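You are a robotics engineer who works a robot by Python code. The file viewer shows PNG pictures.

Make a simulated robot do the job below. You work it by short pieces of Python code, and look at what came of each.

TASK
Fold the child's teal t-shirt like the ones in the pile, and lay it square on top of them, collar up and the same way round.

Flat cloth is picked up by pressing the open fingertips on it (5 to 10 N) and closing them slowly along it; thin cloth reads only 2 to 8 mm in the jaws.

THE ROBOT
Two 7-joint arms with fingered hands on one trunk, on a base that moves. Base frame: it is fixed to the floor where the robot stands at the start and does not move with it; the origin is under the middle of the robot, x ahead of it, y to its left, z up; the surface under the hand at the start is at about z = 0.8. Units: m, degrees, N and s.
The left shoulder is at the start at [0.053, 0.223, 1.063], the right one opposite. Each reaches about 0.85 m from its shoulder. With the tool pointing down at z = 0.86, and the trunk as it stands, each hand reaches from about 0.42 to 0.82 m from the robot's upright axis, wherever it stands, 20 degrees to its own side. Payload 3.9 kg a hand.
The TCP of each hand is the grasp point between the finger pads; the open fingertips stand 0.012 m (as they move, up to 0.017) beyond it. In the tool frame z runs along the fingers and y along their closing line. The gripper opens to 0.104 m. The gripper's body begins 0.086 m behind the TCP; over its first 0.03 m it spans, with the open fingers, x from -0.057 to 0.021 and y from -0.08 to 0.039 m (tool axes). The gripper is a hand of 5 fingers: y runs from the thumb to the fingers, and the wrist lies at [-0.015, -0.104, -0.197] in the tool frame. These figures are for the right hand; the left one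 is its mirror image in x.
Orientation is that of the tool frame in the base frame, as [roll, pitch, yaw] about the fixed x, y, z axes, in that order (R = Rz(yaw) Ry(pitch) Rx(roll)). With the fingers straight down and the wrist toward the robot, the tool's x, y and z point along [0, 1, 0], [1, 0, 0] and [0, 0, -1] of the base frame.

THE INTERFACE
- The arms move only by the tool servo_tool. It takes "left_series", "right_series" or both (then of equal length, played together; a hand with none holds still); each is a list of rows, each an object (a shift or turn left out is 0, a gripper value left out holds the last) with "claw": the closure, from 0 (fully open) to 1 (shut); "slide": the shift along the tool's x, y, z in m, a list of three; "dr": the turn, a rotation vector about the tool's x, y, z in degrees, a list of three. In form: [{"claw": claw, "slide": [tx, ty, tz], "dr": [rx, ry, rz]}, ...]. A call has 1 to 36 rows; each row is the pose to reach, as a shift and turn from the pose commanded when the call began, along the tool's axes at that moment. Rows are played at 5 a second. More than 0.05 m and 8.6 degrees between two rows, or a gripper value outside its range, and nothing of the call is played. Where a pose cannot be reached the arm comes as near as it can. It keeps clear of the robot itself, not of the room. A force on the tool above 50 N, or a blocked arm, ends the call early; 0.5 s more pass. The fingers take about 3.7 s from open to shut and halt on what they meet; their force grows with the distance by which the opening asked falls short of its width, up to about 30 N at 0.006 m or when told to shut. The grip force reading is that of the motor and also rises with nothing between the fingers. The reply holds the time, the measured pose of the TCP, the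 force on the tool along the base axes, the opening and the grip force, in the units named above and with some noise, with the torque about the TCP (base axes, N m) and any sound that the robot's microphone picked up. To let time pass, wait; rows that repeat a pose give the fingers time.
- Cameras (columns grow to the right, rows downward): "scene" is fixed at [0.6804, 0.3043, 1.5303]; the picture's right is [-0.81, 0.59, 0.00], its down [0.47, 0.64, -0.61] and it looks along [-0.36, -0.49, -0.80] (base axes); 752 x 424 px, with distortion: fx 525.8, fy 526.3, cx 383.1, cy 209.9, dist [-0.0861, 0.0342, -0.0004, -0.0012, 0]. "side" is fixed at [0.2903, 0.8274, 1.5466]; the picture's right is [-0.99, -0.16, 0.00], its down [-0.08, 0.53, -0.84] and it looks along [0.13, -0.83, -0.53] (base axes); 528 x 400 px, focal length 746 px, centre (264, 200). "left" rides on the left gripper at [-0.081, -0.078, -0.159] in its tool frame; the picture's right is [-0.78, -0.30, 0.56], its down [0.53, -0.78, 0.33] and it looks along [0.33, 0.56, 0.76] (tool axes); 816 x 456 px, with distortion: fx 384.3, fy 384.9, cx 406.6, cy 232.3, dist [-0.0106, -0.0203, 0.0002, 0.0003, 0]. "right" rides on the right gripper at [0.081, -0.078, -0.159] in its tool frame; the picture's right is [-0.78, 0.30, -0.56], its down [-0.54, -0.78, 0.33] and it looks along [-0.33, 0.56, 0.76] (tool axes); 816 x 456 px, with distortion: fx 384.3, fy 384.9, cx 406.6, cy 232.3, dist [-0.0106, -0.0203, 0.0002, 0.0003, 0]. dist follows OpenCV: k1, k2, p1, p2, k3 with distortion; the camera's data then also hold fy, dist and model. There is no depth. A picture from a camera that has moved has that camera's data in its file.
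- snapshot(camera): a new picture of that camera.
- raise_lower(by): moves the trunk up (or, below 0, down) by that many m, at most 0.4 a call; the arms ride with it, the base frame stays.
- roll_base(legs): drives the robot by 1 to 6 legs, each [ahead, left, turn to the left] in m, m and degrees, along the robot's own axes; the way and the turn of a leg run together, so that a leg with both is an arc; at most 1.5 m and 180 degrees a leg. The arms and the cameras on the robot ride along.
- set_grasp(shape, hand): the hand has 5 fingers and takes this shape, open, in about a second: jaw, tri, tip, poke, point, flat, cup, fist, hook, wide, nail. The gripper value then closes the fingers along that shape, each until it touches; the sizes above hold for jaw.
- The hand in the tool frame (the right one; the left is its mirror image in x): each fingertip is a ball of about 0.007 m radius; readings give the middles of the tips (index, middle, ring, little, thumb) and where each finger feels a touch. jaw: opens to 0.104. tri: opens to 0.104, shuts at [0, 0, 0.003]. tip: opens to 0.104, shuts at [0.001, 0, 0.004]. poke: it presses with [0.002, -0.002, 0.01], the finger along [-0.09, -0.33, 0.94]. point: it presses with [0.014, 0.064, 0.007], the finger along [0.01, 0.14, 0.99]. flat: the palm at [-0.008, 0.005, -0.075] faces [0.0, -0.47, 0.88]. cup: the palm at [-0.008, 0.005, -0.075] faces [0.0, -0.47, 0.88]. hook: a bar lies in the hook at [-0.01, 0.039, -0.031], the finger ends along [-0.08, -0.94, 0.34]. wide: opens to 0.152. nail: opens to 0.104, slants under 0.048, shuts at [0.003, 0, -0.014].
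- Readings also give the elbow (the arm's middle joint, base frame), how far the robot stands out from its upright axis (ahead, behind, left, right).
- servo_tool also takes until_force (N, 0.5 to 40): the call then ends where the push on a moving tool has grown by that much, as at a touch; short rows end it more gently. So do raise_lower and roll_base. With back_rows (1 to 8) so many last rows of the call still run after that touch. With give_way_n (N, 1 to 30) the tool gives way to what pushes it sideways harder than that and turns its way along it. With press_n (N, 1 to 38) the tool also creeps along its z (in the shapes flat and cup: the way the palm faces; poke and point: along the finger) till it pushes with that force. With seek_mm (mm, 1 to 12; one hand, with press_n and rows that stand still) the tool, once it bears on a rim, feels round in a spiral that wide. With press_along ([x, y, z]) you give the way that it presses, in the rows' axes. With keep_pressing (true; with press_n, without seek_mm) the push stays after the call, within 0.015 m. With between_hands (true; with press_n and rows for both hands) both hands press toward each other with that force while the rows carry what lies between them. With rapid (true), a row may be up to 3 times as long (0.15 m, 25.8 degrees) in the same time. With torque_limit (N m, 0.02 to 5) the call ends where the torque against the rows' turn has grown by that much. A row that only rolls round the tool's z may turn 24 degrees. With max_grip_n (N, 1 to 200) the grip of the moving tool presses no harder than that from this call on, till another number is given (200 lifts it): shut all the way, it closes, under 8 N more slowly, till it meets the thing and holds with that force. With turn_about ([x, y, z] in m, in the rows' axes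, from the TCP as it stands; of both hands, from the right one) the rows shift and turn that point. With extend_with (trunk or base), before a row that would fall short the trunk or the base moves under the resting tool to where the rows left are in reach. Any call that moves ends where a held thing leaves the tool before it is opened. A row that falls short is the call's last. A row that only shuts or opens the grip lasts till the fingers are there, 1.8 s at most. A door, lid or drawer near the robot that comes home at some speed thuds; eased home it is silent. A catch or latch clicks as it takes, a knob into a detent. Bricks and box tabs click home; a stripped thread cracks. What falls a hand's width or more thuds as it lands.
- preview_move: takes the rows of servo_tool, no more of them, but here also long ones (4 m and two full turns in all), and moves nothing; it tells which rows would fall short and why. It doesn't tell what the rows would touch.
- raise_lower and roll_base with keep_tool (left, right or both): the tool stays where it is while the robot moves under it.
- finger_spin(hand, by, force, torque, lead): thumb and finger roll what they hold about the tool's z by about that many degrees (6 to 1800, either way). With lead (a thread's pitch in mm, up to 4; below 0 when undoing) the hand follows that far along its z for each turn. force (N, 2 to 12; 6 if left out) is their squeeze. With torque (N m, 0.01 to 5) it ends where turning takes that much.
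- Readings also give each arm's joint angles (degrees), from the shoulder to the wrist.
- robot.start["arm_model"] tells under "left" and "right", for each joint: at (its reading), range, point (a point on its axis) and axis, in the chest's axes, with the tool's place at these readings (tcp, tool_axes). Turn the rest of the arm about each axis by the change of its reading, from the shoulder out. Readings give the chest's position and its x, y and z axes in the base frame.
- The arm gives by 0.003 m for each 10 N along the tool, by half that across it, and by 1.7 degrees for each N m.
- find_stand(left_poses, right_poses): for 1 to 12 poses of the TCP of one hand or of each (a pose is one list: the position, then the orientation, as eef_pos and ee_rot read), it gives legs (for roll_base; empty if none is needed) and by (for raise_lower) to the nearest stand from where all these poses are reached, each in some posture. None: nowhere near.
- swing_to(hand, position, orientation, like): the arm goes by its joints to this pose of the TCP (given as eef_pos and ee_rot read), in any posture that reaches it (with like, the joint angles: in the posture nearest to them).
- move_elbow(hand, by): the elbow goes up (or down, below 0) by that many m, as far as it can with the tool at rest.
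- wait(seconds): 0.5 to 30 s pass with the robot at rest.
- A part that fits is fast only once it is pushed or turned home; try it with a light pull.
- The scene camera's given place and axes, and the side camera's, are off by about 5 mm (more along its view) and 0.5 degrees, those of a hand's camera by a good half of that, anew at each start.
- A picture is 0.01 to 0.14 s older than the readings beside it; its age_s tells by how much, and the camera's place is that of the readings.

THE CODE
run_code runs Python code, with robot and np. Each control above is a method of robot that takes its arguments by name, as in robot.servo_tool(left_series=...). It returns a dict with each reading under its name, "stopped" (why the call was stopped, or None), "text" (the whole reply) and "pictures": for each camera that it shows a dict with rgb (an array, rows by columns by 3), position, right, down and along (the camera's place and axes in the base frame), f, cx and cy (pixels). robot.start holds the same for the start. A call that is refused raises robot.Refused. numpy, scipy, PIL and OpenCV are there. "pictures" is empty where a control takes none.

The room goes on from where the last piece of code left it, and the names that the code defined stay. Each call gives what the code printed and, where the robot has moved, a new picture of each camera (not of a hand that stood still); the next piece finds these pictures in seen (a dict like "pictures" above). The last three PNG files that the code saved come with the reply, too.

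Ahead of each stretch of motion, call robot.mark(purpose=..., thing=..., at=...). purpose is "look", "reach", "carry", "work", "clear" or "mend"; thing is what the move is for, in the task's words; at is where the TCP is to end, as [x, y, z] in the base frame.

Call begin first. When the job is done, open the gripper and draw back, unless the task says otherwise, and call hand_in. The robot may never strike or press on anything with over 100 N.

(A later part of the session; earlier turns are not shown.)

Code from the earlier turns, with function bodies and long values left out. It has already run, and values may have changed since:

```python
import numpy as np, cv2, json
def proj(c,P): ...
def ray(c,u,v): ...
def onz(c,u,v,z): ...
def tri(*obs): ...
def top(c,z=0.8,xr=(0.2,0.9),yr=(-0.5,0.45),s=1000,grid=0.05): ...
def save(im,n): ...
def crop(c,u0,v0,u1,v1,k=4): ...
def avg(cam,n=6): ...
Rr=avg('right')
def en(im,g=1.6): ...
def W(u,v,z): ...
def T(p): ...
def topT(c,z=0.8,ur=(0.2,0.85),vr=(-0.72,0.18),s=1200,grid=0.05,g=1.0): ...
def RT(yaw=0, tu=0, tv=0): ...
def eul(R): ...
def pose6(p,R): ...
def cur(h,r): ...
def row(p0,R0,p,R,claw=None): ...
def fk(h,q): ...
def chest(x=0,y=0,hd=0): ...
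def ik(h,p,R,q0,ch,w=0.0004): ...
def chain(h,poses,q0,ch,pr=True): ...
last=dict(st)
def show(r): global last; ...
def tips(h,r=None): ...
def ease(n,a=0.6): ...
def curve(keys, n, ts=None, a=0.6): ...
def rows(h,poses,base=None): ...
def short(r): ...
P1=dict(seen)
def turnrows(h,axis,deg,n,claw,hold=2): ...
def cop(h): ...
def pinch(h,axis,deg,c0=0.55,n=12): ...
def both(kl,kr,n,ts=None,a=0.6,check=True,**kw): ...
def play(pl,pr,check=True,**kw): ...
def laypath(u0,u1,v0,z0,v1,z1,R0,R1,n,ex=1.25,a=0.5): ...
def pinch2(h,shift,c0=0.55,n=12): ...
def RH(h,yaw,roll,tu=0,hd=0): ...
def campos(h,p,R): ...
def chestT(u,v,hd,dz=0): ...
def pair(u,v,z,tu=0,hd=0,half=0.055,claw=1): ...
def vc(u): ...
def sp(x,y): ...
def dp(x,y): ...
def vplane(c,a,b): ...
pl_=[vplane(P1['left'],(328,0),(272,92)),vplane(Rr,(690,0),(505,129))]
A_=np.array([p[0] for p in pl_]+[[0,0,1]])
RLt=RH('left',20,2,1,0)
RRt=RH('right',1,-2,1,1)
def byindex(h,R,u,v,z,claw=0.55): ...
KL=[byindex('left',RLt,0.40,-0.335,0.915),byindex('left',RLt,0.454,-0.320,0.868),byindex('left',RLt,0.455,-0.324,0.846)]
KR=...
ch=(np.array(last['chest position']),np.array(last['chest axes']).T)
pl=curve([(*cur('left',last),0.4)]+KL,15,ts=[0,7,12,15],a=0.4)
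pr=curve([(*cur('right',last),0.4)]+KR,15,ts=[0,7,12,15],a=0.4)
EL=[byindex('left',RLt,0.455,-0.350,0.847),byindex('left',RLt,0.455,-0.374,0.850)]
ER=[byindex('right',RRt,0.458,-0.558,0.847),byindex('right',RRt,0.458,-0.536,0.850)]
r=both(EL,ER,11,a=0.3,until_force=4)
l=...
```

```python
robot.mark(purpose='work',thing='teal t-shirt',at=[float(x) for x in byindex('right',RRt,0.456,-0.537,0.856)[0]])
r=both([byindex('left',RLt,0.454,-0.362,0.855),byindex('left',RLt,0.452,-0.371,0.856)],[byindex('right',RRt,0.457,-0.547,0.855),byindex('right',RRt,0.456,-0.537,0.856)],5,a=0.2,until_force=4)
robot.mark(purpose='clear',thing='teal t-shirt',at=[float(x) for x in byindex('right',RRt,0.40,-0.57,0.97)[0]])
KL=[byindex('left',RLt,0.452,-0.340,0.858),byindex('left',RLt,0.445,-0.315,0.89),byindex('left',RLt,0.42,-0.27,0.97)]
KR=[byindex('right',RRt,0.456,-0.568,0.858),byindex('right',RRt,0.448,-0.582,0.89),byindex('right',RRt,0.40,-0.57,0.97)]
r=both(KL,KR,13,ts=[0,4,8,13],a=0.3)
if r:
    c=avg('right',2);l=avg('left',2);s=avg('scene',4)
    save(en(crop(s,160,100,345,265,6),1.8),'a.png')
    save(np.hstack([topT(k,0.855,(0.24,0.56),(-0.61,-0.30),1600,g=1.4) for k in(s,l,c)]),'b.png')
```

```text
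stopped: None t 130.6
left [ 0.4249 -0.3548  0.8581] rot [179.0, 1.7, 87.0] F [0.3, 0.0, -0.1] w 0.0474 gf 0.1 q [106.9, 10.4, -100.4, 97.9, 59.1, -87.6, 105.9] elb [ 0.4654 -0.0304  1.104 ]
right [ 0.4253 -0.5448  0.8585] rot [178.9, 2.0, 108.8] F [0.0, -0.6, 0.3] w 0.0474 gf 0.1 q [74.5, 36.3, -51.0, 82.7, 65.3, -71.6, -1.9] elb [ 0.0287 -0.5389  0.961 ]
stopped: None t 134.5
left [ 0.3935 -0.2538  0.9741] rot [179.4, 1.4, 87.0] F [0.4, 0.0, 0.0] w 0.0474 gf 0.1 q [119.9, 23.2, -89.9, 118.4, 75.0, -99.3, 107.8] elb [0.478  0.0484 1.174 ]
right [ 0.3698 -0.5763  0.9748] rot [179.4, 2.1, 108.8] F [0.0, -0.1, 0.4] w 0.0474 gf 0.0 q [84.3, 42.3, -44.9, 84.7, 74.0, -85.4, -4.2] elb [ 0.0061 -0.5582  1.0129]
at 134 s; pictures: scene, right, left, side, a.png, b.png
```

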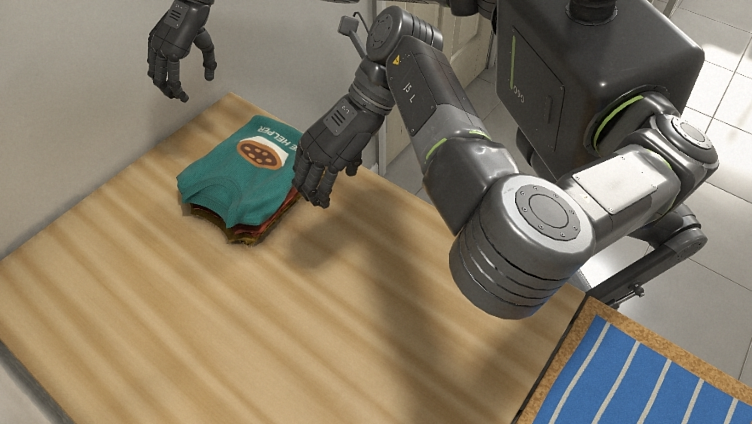

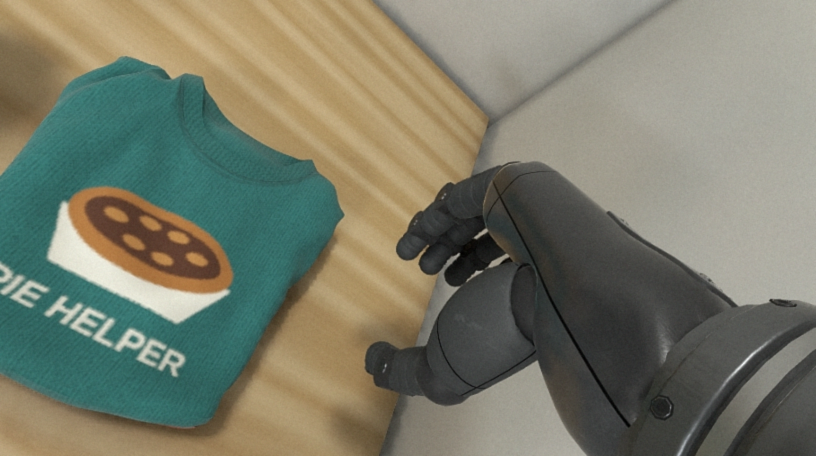

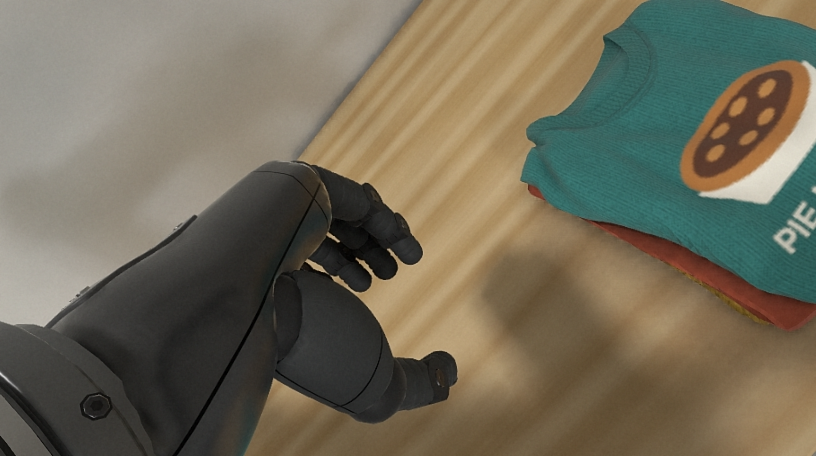

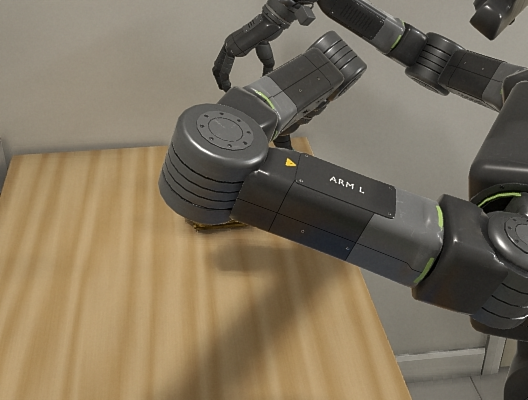

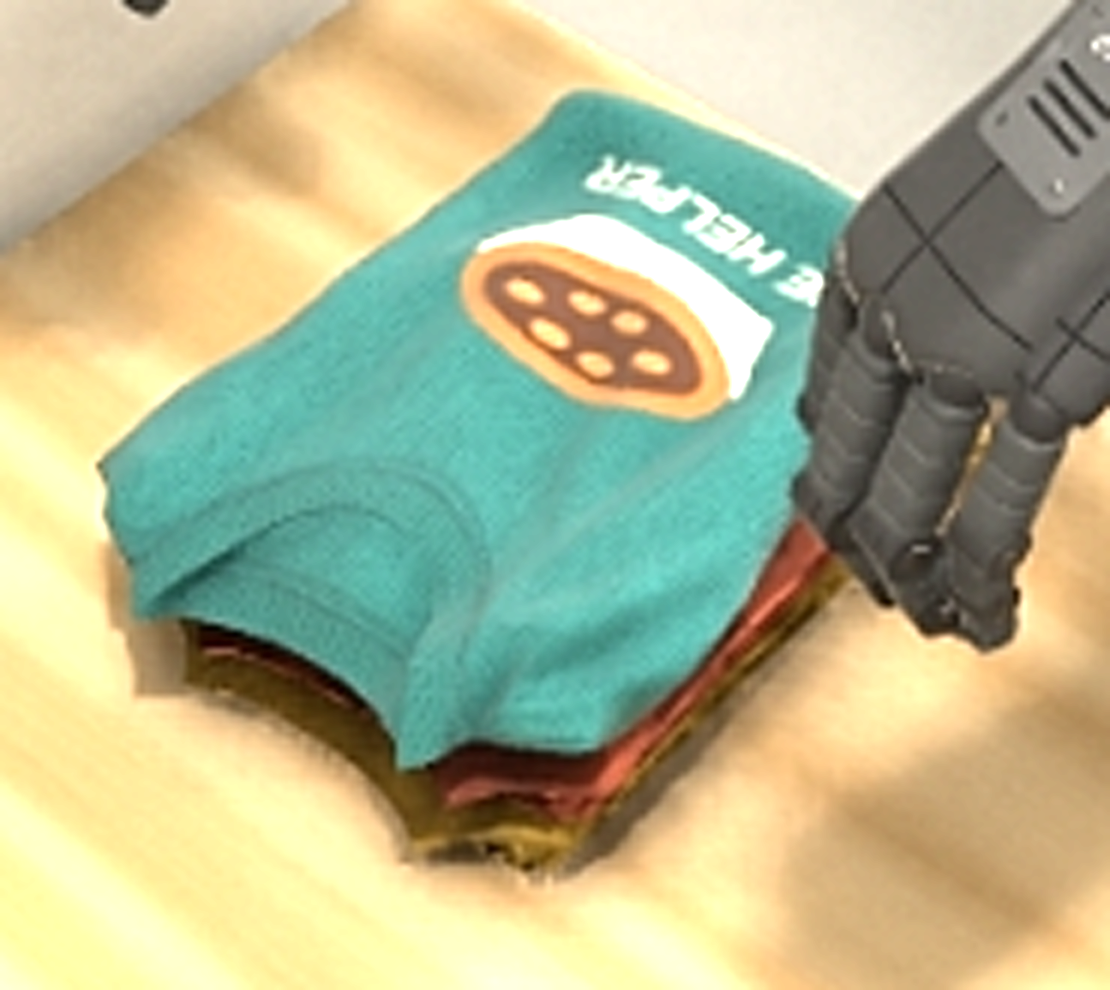

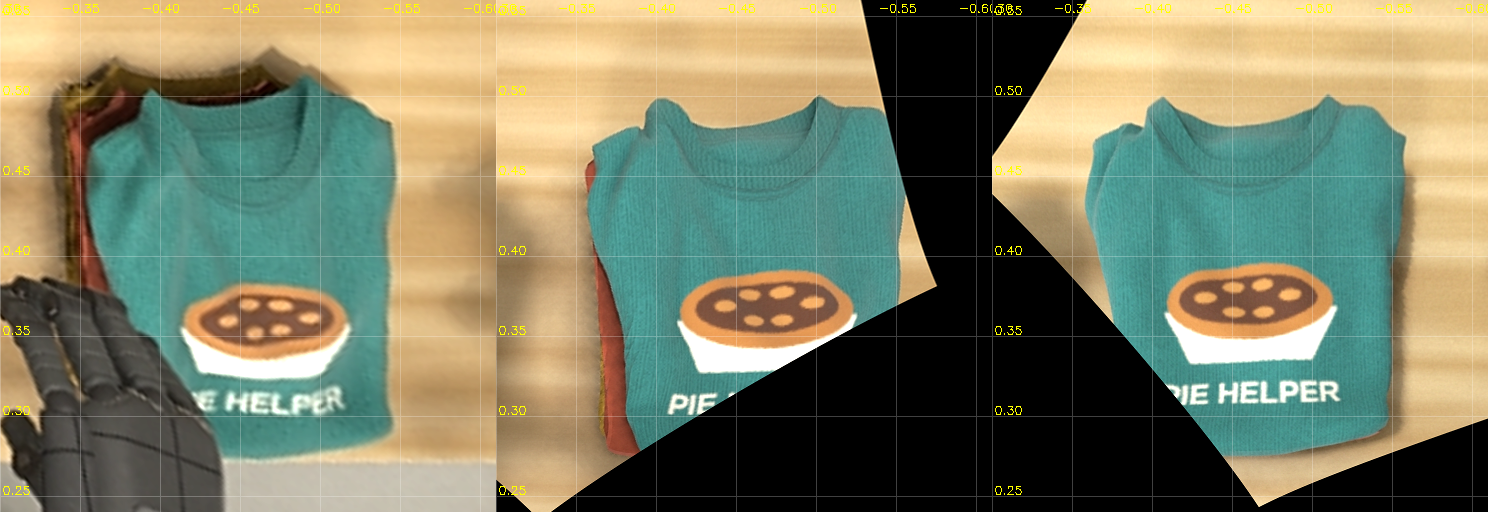

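```python
robot.mark(purpose='clear',thing='teal t-shirt',at=[float(x) for x in W(0.30,-0.52,1.06)])
pl=curve([(*cur('left',last),0.55),(W(0.42,-0.02,1.06),RT(-30,3),0.0)],12)
pr=curve([(*cur('right',last),0.55),(W(0.30,-0.52,1.06),RT(5,3),0.0)],12)
r=play(pl,pr)
if r:
    c=avg('right',2);l=avg('left',2);s=avg('scene',4);d=avg('side',4)
    save(np.hstack([en(crop(s,165,100,345,270,5),1.6),en(crop(d,165,95,335,265,5),1.6)]),'a.png')
    save(np.hstack([topT(k,0.855,(0.24,0.56),(-0.61,-0.30),1600,g=1.4) for k in(s,c,d)]),'b.png')
```

```text
stopped: None t 137.8
left [ 0.421  -0.0191  1.0591] rot [177.3, -1.2, 76.8] F [0.1, -0.2, 0.2] w 0.0954 gf 0.0 q [131.2, 69.5, -71.8, 140.4, 96.0, -102.9, 73.6] elb [0.4377 0.3064 1.139 ]
right [ 0.3001 -0.5184  1.06  ] rot [177.0, 0.5, 112.1] F [-0.1, -0.1, 0.2] w 0.099 gf 0.2 q [89.2, 49.0, -38.9, 99.0, 85.0, -94.6, 4.9] elb [-0.0294 -0.5682  1.041 ]
at 139 s; pictures: scene, right, left, side, a.png, b.png
```

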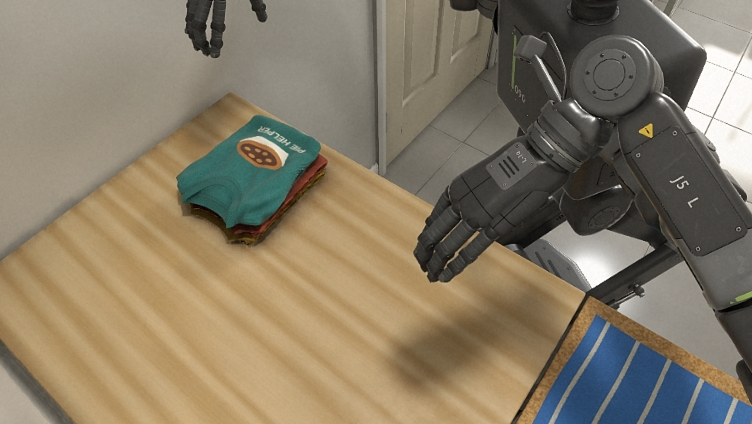

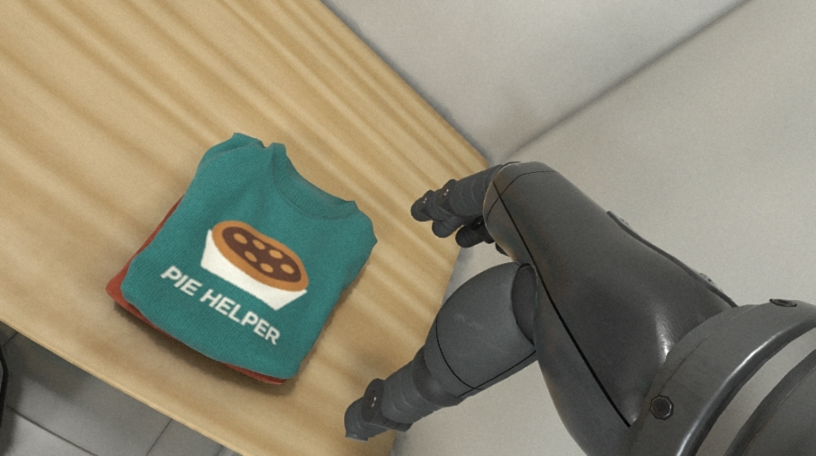

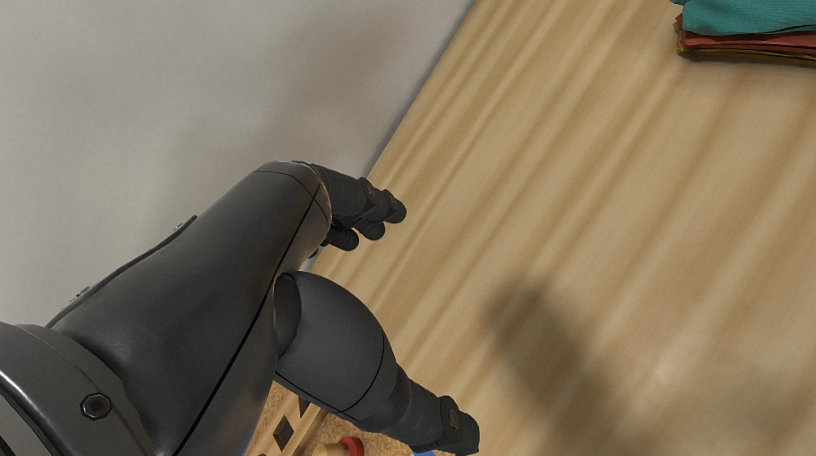

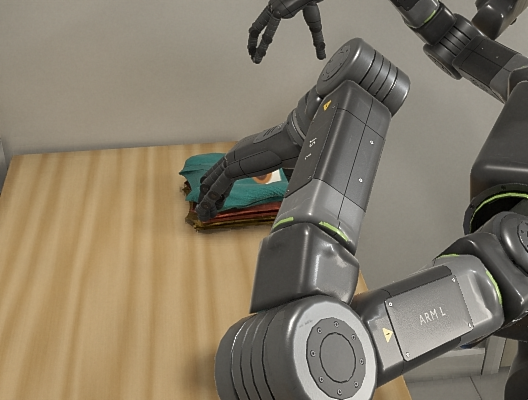

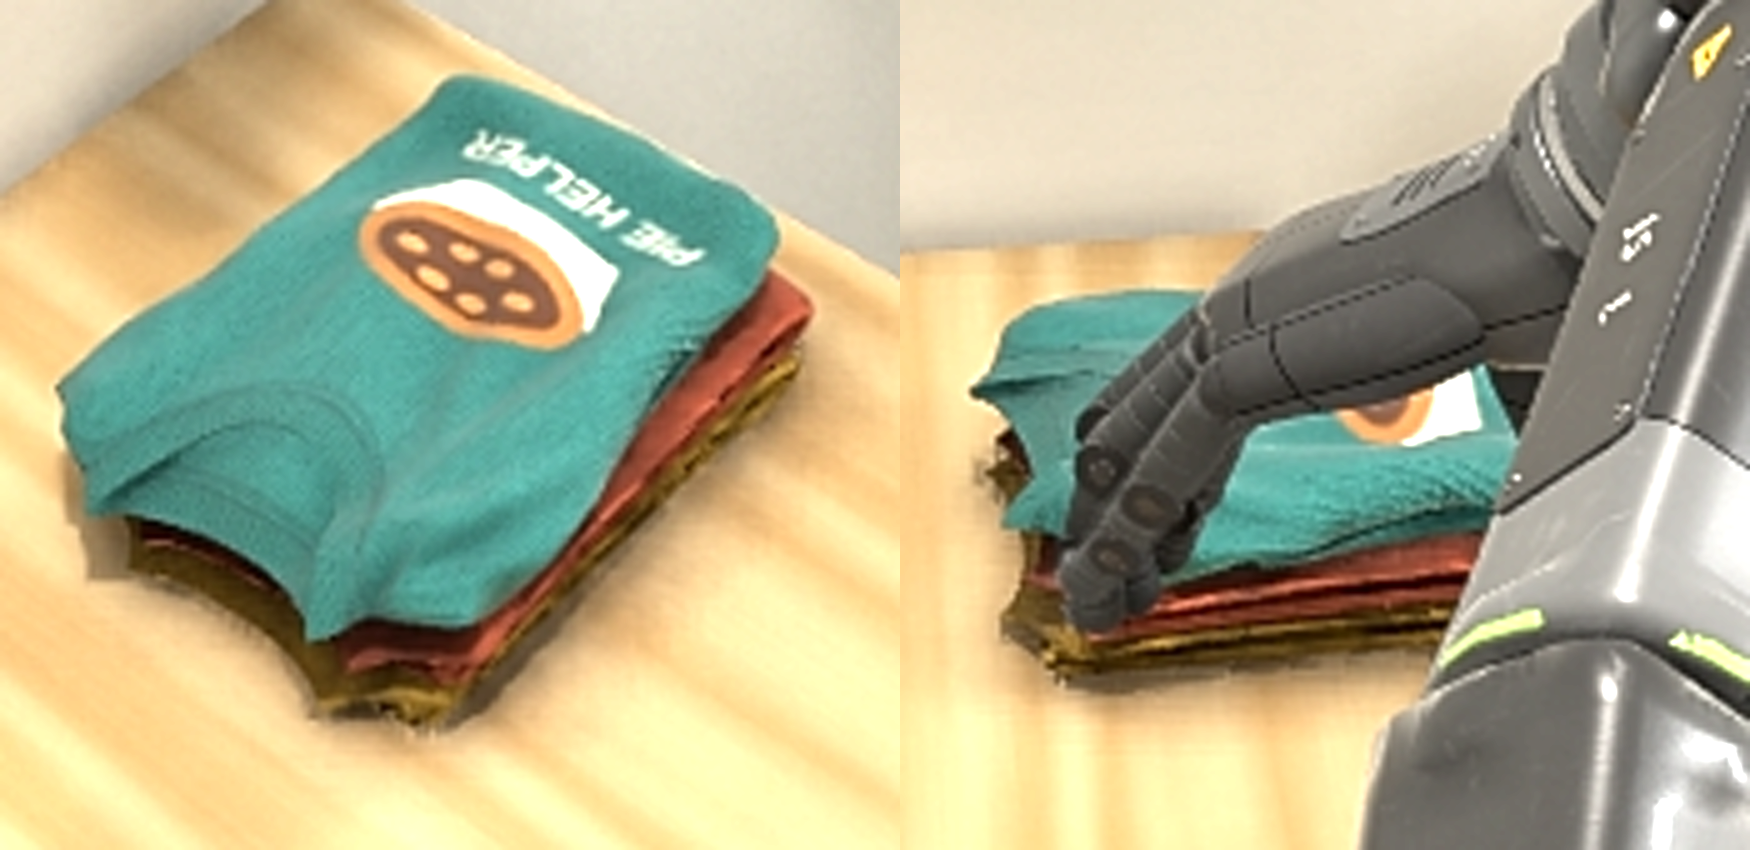

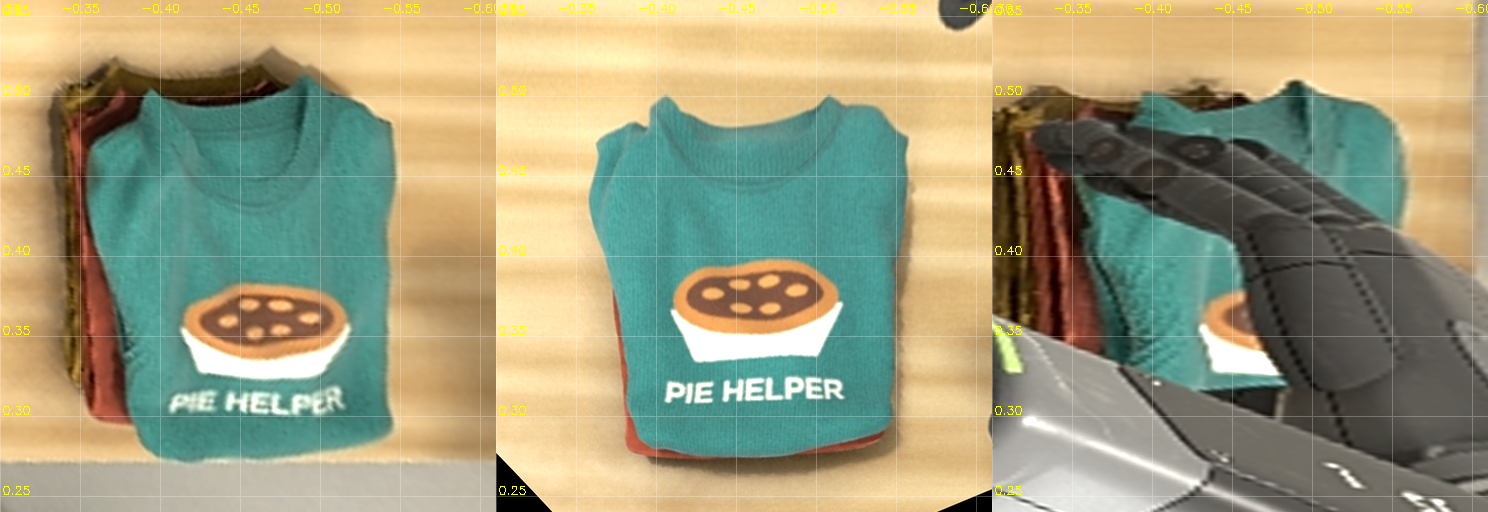

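Request:
hand_in()

```text
Handed in.
```

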